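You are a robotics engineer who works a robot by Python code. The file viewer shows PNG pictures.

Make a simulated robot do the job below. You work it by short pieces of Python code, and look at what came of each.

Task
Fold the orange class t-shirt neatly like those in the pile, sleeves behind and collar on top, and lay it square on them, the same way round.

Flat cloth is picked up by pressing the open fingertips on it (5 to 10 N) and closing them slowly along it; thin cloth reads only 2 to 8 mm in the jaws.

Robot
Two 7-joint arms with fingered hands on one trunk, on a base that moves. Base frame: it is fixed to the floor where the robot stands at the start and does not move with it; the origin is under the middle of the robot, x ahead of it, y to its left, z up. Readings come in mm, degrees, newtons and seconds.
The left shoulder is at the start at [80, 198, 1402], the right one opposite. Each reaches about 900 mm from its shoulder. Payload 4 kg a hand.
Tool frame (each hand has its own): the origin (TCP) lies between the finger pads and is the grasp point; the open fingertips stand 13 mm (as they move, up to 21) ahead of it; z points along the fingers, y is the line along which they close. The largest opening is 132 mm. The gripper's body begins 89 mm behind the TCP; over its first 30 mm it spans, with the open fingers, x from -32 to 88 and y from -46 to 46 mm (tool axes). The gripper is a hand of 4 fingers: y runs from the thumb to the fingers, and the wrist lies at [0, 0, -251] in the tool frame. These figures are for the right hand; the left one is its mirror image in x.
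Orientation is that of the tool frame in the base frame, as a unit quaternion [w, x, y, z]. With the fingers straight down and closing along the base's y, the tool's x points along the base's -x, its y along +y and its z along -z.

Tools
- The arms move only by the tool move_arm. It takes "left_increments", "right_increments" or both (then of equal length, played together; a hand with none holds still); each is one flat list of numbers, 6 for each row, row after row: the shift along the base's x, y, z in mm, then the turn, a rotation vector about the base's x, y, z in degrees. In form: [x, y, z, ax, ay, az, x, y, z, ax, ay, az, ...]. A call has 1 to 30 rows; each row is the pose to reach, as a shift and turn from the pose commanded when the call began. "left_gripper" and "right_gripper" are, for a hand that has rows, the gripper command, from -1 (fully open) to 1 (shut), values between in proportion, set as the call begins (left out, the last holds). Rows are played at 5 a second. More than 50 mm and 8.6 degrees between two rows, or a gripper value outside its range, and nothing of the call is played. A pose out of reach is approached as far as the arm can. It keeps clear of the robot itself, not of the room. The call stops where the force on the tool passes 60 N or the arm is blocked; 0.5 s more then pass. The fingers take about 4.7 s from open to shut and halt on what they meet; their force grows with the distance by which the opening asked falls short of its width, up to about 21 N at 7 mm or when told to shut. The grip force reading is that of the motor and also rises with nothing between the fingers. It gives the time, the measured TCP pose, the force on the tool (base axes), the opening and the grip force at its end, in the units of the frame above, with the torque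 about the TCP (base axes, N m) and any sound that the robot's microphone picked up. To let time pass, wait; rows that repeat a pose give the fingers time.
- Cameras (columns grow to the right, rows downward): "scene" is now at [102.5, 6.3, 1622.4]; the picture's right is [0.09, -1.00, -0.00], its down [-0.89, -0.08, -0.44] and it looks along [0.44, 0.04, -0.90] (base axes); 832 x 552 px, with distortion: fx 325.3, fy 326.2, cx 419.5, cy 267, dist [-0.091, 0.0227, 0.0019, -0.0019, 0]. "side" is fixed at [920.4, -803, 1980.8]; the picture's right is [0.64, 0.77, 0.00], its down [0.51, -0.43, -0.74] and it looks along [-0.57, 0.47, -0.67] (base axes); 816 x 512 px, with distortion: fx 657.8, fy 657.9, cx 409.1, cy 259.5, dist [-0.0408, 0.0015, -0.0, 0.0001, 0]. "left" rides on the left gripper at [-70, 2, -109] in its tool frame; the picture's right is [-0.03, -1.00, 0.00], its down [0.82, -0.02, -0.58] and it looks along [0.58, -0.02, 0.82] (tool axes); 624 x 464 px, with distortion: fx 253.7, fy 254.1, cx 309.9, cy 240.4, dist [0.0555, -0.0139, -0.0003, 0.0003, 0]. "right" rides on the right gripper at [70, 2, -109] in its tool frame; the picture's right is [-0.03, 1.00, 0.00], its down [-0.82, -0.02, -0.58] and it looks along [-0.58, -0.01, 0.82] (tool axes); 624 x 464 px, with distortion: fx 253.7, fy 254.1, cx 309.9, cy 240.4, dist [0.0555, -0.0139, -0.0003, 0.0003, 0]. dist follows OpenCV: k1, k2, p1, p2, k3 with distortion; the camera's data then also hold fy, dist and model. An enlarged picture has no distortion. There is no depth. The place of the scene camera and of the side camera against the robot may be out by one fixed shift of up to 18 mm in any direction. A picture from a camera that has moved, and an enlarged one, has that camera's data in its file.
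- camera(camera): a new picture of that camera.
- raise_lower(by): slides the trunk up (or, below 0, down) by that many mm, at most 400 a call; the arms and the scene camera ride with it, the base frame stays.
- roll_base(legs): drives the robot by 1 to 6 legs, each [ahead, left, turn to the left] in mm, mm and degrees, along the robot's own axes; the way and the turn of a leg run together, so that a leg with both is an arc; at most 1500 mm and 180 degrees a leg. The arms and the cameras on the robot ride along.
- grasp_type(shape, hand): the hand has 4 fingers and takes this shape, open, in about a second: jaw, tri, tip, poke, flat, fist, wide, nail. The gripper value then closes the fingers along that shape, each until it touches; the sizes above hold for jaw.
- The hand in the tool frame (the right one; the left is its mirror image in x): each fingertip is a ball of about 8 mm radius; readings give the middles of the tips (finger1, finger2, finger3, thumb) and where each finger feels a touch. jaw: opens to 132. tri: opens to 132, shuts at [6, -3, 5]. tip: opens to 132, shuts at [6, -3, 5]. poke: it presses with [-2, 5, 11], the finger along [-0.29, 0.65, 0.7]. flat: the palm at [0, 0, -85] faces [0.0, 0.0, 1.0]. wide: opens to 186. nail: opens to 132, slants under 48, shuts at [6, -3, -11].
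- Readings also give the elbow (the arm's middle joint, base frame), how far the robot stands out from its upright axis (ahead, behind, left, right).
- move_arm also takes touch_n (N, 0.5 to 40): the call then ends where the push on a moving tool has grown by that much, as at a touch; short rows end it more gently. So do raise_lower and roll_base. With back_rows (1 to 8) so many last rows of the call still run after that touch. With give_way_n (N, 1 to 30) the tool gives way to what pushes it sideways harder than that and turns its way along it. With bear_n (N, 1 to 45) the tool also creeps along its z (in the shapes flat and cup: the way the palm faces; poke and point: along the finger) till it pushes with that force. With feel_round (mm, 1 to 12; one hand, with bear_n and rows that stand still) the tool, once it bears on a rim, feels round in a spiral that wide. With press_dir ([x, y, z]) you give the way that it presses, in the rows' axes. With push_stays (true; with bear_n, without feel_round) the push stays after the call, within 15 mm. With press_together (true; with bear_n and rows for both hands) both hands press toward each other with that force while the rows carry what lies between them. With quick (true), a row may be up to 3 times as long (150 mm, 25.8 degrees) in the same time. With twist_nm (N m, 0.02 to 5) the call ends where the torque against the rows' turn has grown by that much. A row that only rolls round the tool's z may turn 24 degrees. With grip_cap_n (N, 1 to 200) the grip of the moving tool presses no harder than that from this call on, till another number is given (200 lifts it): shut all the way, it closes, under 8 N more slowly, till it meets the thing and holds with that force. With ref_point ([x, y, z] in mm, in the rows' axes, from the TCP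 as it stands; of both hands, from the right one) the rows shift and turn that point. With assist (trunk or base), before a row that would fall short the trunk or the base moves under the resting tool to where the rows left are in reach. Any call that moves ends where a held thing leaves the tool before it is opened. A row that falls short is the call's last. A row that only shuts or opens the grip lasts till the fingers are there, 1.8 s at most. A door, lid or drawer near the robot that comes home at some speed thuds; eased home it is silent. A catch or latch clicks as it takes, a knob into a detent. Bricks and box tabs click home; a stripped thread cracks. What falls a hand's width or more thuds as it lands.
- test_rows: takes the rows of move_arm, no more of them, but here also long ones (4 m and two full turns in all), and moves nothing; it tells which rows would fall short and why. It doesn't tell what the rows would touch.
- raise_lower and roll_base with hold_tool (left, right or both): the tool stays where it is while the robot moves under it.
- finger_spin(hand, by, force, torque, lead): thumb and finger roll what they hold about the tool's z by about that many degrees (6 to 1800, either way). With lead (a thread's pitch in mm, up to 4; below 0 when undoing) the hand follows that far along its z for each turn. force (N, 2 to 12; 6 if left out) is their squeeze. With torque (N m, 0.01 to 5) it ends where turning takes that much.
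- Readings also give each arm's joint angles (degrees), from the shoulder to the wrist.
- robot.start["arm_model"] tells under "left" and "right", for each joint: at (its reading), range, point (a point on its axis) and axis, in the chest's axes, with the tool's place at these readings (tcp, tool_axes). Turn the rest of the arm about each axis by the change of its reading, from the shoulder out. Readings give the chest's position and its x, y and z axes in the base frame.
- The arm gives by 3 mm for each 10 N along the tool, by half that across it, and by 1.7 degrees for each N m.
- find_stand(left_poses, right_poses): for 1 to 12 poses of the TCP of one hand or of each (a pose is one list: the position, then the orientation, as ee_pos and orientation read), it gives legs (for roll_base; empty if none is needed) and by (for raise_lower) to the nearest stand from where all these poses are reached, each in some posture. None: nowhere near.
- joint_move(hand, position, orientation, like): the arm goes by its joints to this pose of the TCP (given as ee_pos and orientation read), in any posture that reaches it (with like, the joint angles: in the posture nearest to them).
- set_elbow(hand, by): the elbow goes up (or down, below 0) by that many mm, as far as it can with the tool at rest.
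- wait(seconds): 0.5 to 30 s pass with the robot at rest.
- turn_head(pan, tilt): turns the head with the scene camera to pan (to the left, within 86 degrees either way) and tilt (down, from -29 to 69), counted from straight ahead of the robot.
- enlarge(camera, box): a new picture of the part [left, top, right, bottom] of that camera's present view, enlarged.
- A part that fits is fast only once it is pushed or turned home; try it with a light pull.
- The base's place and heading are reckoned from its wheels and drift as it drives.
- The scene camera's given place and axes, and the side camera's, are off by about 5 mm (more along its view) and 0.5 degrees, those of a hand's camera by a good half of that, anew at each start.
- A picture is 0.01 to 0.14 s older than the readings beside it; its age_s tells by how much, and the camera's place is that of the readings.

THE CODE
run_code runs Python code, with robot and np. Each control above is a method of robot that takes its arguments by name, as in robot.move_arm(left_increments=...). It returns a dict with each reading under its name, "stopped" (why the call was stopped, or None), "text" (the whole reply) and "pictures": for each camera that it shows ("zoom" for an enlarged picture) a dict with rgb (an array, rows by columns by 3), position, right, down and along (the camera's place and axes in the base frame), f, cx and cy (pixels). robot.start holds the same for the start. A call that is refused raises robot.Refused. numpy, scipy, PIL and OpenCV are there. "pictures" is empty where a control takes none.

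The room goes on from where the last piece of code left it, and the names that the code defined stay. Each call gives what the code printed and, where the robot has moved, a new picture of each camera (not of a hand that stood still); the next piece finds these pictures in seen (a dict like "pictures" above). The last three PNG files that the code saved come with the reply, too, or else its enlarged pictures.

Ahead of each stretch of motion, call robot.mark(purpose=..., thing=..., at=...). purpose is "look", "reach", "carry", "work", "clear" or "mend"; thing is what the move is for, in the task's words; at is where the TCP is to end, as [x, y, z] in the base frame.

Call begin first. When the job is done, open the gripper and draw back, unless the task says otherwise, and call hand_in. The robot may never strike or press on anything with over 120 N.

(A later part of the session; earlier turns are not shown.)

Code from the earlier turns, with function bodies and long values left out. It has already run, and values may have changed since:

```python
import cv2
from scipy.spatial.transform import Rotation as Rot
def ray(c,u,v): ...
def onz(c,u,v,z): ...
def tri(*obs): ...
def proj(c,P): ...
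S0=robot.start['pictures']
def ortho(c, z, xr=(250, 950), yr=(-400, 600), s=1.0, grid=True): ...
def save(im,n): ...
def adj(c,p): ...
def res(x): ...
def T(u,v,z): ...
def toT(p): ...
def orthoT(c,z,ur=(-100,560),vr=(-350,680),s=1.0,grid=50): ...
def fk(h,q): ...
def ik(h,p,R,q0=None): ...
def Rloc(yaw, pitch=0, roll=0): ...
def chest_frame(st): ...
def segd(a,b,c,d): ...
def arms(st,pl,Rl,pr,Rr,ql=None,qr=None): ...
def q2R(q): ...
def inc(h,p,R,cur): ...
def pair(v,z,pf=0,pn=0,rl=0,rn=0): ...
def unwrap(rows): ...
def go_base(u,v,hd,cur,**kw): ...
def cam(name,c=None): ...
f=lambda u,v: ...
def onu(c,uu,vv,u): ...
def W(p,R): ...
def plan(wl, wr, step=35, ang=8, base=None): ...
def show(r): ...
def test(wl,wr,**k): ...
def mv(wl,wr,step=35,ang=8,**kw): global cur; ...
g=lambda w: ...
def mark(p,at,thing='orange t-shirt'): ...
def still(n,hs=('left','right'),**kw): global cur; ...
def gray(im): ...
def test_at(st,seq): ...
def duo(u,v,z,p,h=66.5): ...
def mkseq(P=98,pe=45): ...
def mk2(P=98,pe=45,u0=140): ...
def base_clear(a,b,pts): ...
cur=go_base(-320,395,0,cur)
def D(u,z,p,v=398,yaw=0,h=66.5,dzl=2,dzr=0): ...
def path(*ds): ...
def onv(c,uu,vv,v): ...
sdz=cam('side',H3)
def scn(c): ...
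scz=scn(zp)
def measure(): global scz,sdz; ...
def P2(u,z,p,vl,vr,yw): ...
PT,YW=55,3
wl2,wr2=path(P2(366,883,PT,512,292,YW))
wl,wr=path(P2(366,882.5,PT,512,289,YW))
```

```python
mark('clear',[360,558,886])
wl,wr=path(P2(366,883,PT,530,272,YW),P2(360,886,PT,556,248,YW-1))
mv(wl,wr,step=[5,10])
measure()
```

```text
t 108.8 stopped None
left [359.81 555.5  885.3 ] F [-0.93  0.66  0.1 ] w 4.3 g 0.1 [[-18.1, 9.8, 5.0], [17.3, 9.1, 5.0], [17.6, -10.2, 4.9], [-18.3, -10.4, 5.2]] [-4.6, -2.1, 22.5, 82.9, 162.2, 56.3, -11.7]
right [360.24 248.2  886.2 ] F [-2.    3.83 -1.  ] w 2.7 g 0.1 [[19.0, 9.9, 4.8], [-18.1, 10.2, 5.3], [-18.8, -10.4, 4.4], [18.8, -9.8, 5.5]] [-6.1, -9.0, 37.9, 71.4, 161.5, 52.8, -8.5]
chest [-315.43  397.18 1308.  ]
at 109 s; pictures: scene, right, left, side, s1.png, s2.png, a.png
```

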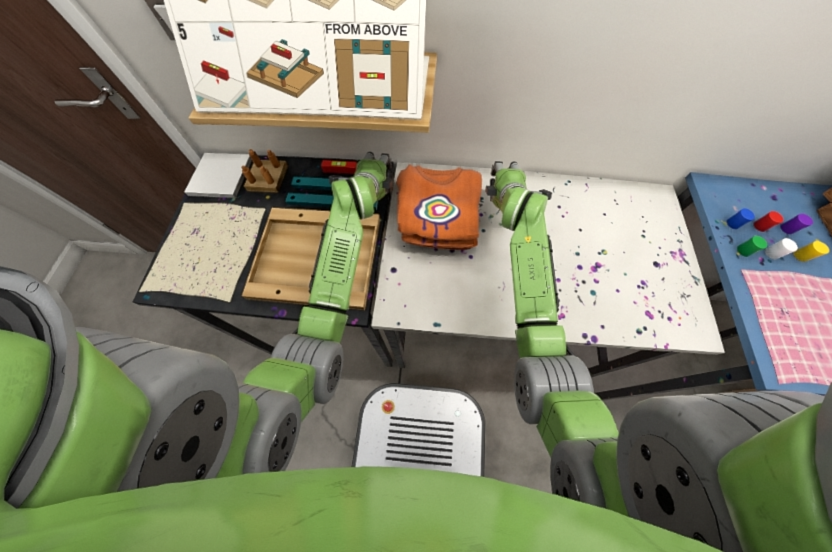

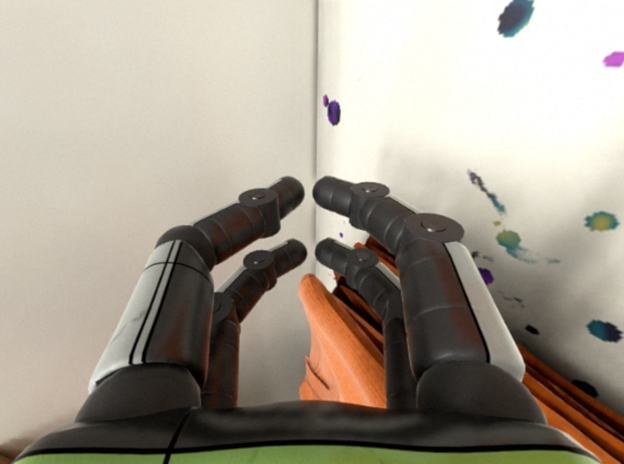

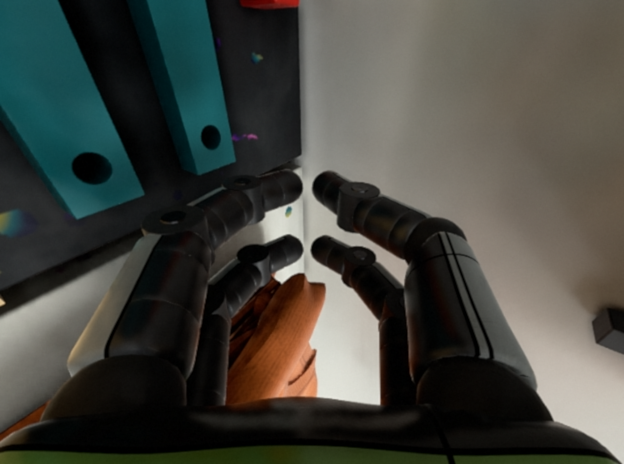

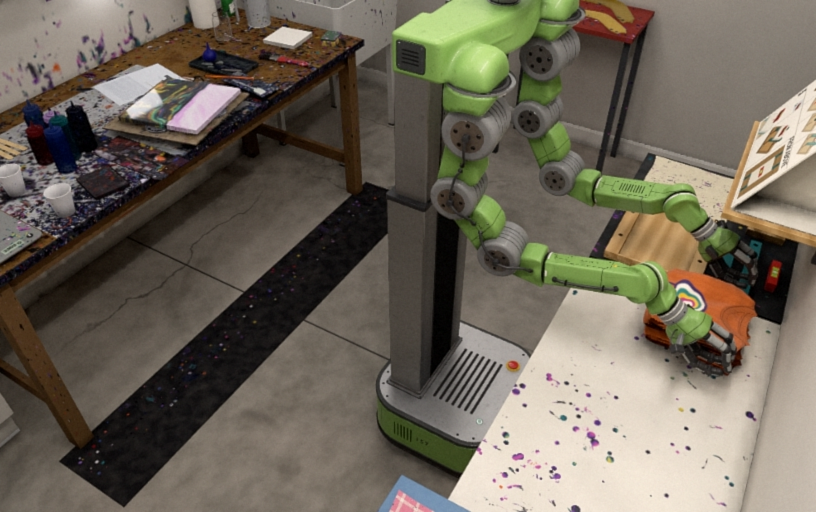

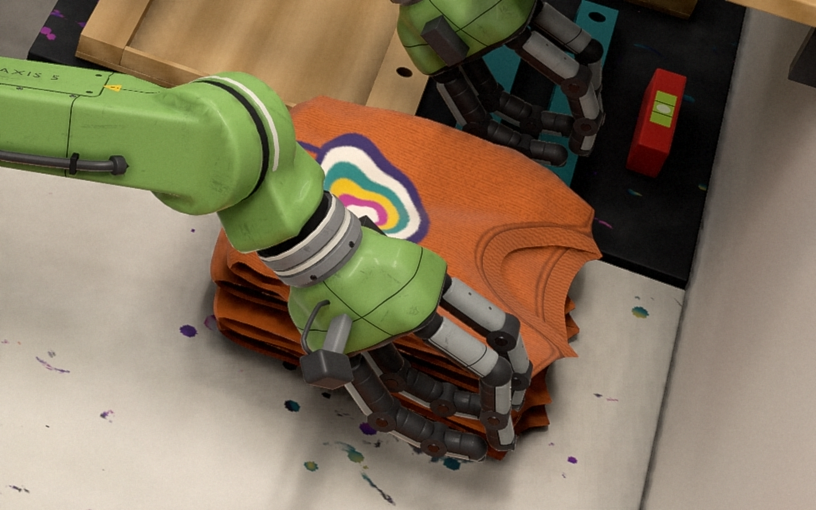

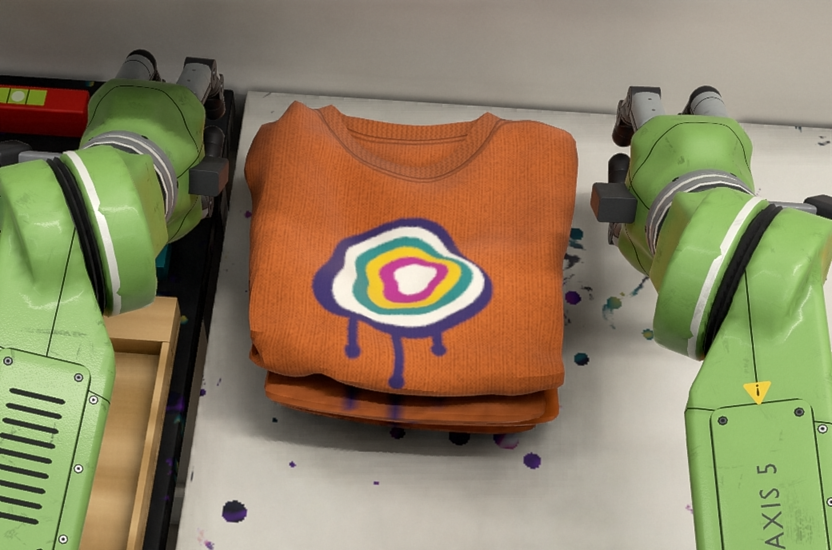

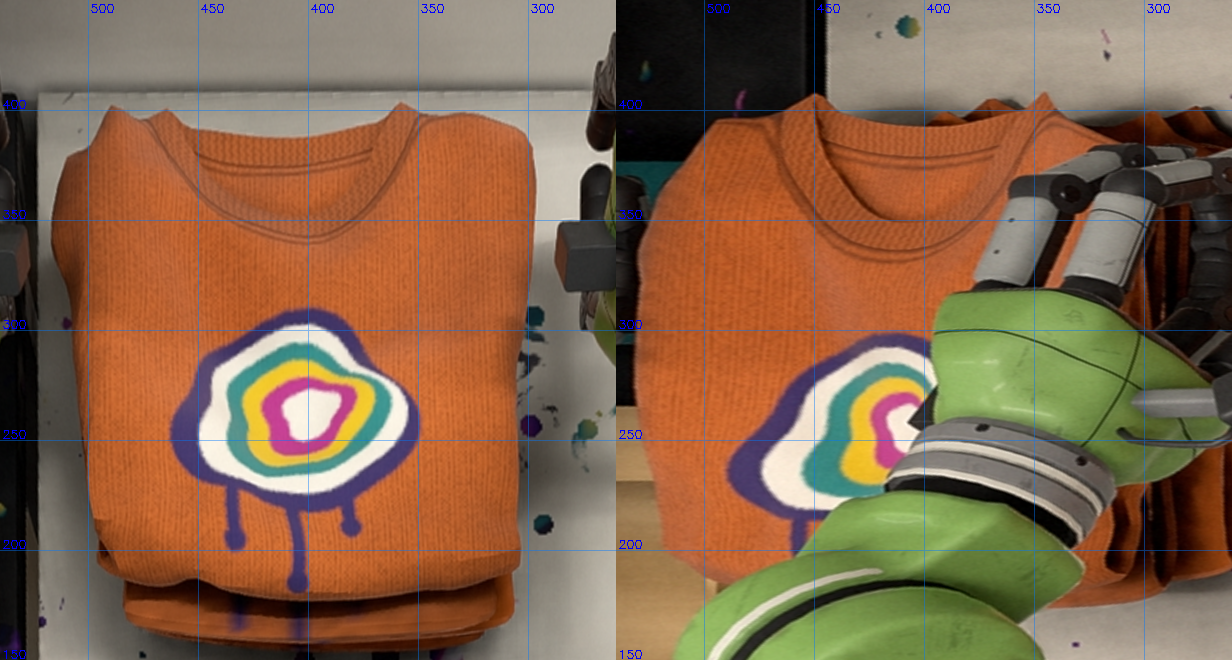

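```python
for nm,obs in[('crest L',[(scz,296,102),(sdz,593,209),(seen['left'],324,285)]),('corner L',[(scz,262,127),(seen['left'],301,273)]),('collar L',[(scz,332,105),(sdz,601,258)]),('collar R',[(scz,488,112),(sdz,577,356)]),('print top',[(scz,410,218),(sdz,428,222)]),('print left',[(scz,314,284),(sdz,350,133)])]:
    p,e=tri(*obs);print(nm,toT(p),e)
save(robot.enlarge(camera='left',box=[200,220,400,410])['pictures']['zoom']['rgb'],'b.png')
save(robot.enlarge(camera='right',box=[250,220,450,410])['pictures']['zoom']['rgb'],'c.png')
```

```text
crest L [392.17 485.1  876.64] [2.2, 1.9, 2.4]
corner L [371.98 508.17 870.88] [1.5, 1.5]
collar L [410.64 464.17 854.84] [1.4, 1.4]
collar R [410.36 356.3  858.87] [1.3, 1.3]
print top [296.55 404.36 883.69] [0.2, 0.2]
print left [230.92 457.95 894.17] [2.5, 2.5]
at 109 s; pictures: b.png, c.png
```

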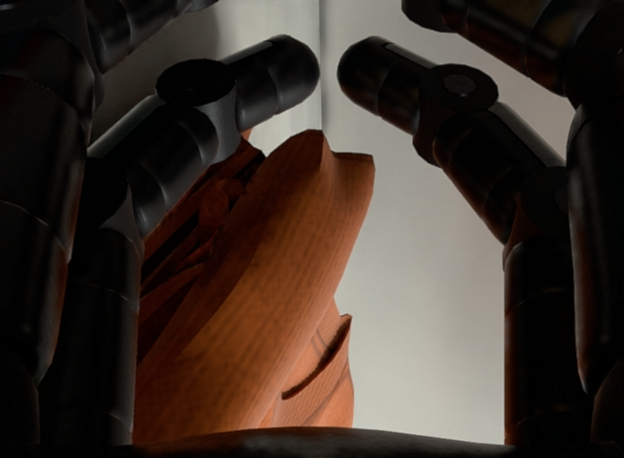

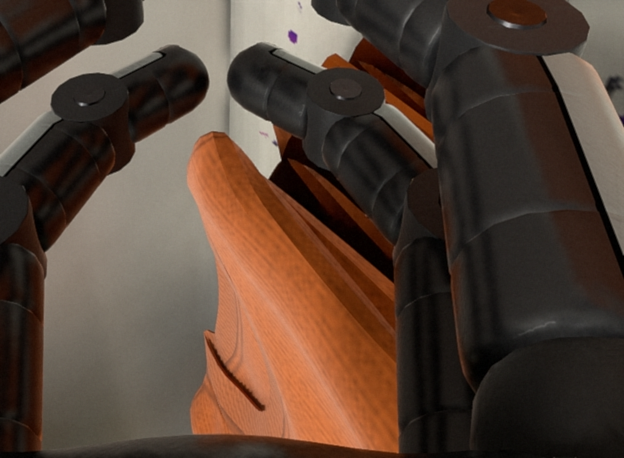

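```python
wl,wr=path(P2(290,935,52,560,243,0),P2(110,990,40,580,215,0))
if test(wl,wr,step=22):
    mark('clear',[110,580,990])
    mv(wl,wr,step=[18,22],left_gripper=-1,right_gripper=-1)
    if min(cur['left_width'],cur['right_width'])<120: cur=robot.wait(seconds=1.5);show(cur)
    measure()
```

```text
13 rows: every row is in reach
t 112.1 stopped None
left [109.98 579.87 990.6 ] F [-1.66  0.4  -0.4 ] w 131.0 g 0.0 [[-18.2, 73.6, 4.9], [17.7, 74.8, 6.4], [17.7, -73.7, 4.4], [-17.9, -74.0, 5.0]] [-4.5, -44.3, 46.8, 126.5, 142.5, 108.1, -31.2]
right [109.45 215.7  990.9 ] F [-1.42  1.06 -0.4 ] w 131.4 g 0.1 [[18.6, 74.6, 4.8], [-17.8, 73.4, 4.9], [-18.4, -73.8, 5.2], [18.9, -72.6, 6.4]] [-4.6, -52.7, 57.0, 120.6, 145.6, 102.2, -28.0]
chest [-317.46  397.18 1304.9 ]
at 112 s; pictures: scene, right, left, side, s1.png, s2.png, a.png
```

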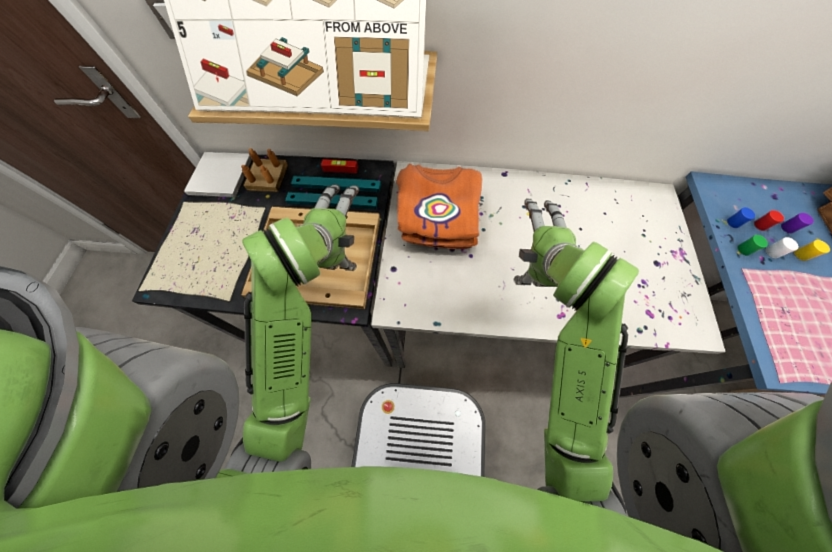

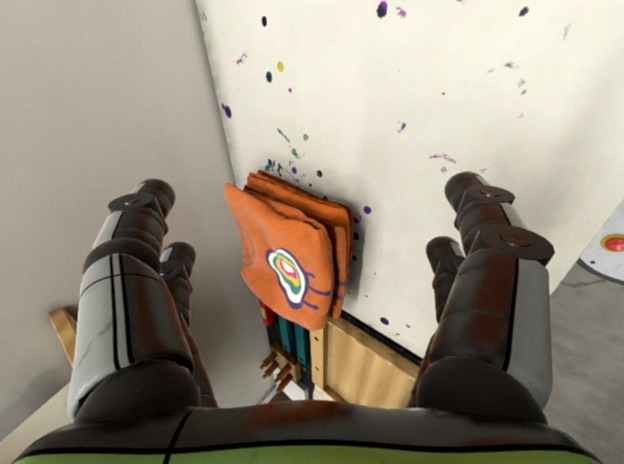

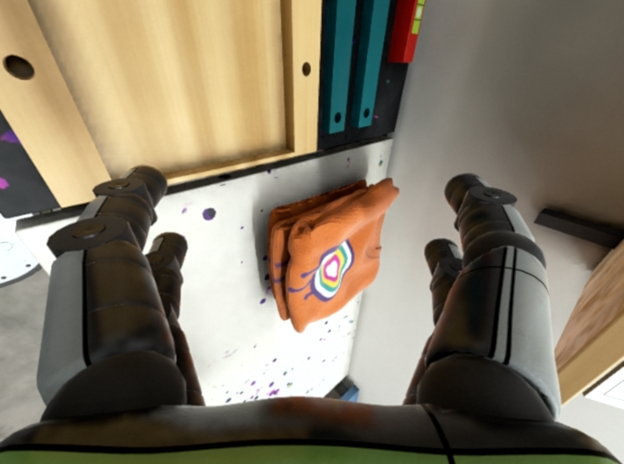

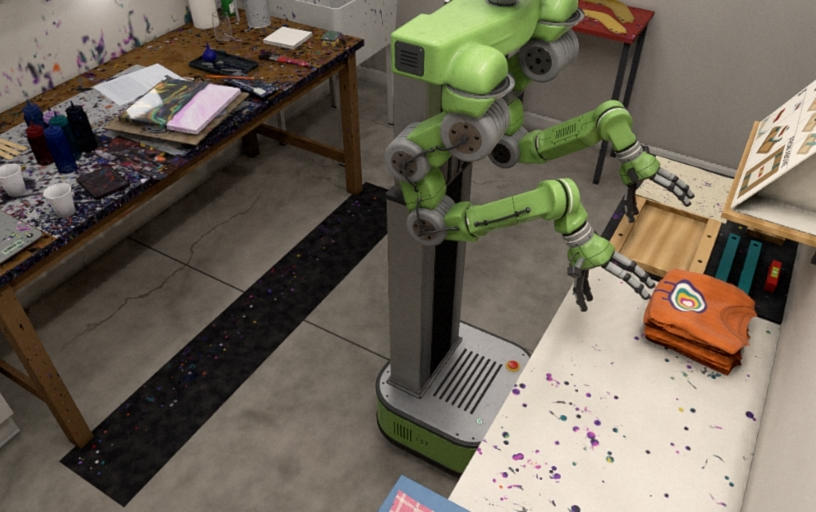

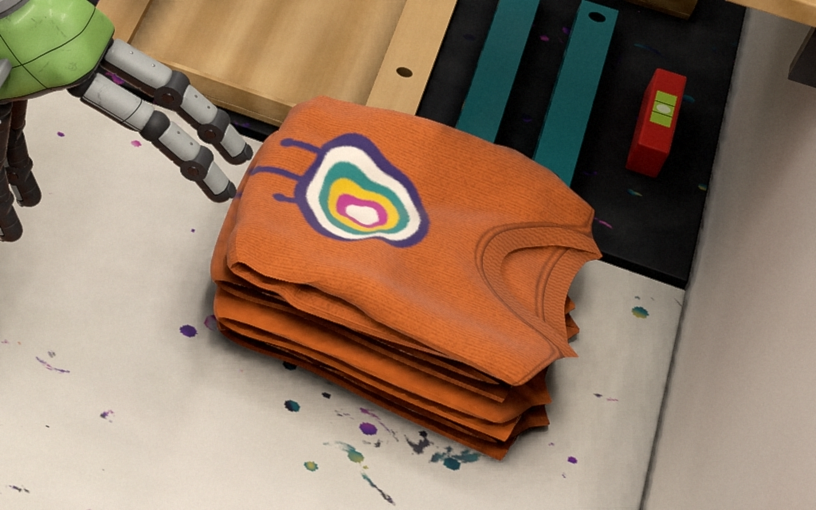

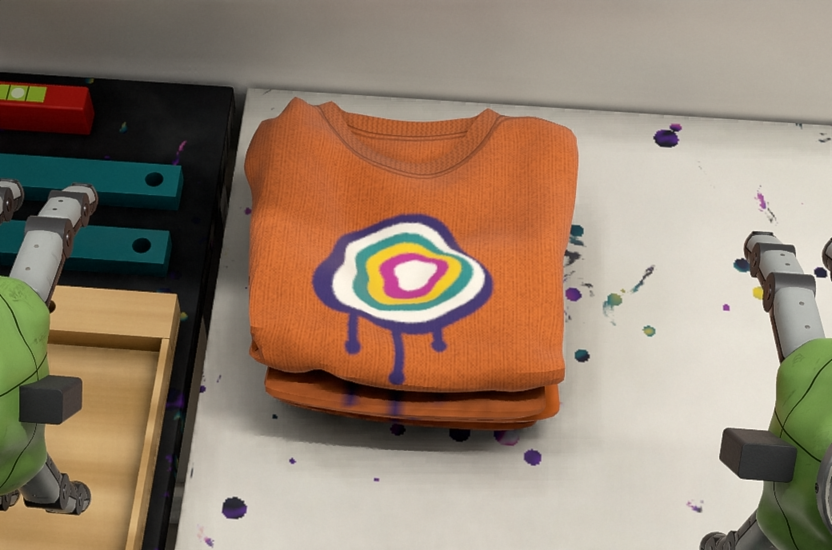

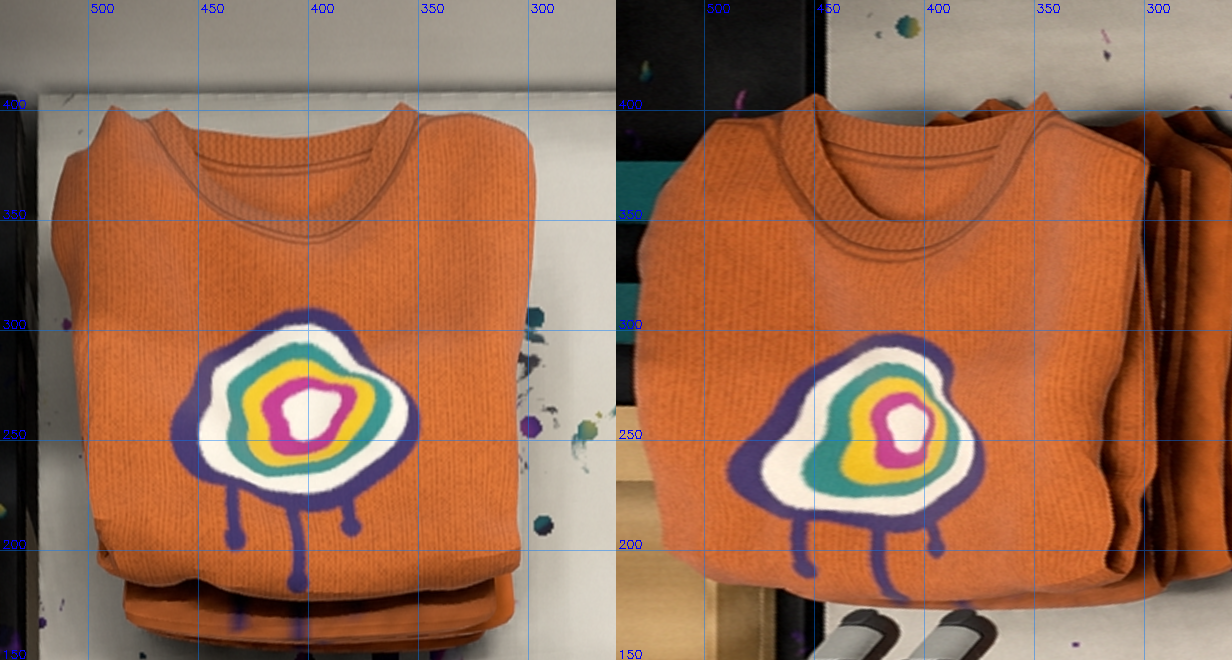

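```python
a=robot.enlarge(camera='left',box=[240,160,430,345])['pictures']['zoom']['rgb']
b=robot.enlarge(camera='right',box=[200,155,390,340])['pictures']['zoom']['rgb']
save(np.hstack([np.rot90(a),np.rot90(b,-1)]),'a.png')
now=robot.camera(camera='side')['pictures']['side']['rgb']
save(cv2.resize(np.hstack([S0['side']['rgb'][70:400,570:816],now[70:400,570:816]]),None,fx=2,fy=2,interpolation=cv2.INTER_CUBIC),'b.png')
```

```text
at 112 s; pictures: a.png, b.png
```

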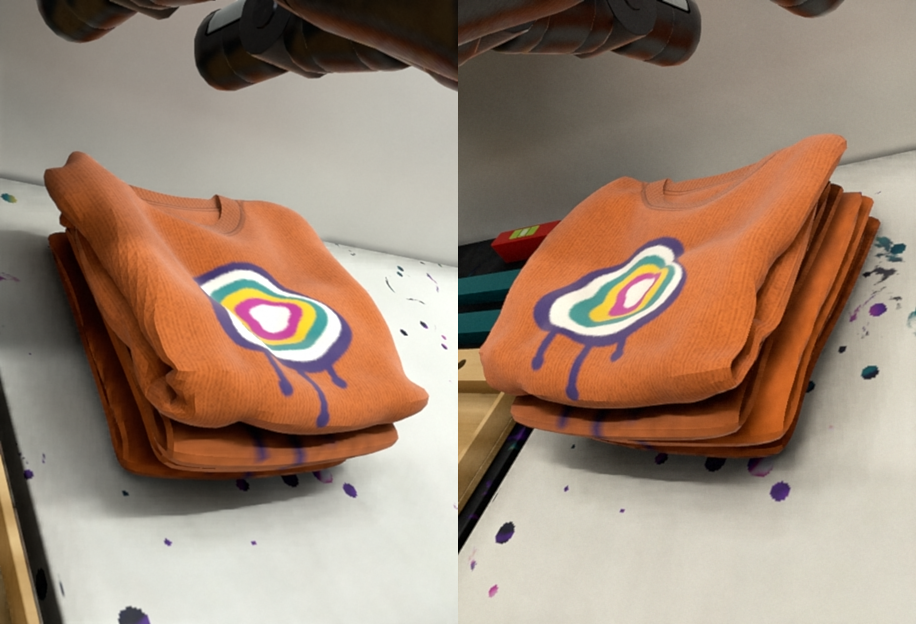

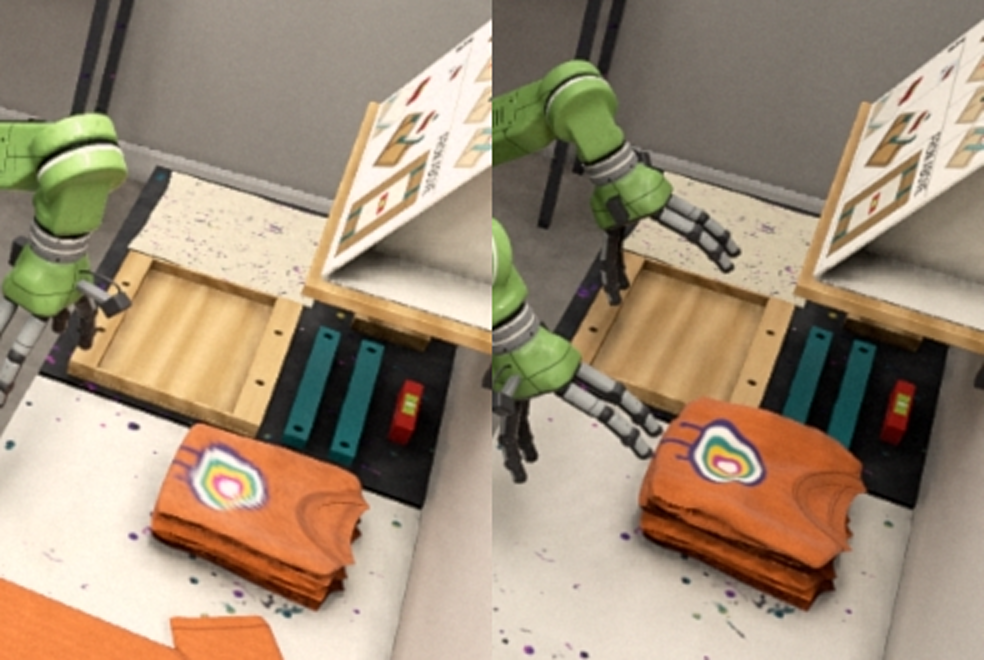

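Request:
hand_in()

```text
Handed in.
```

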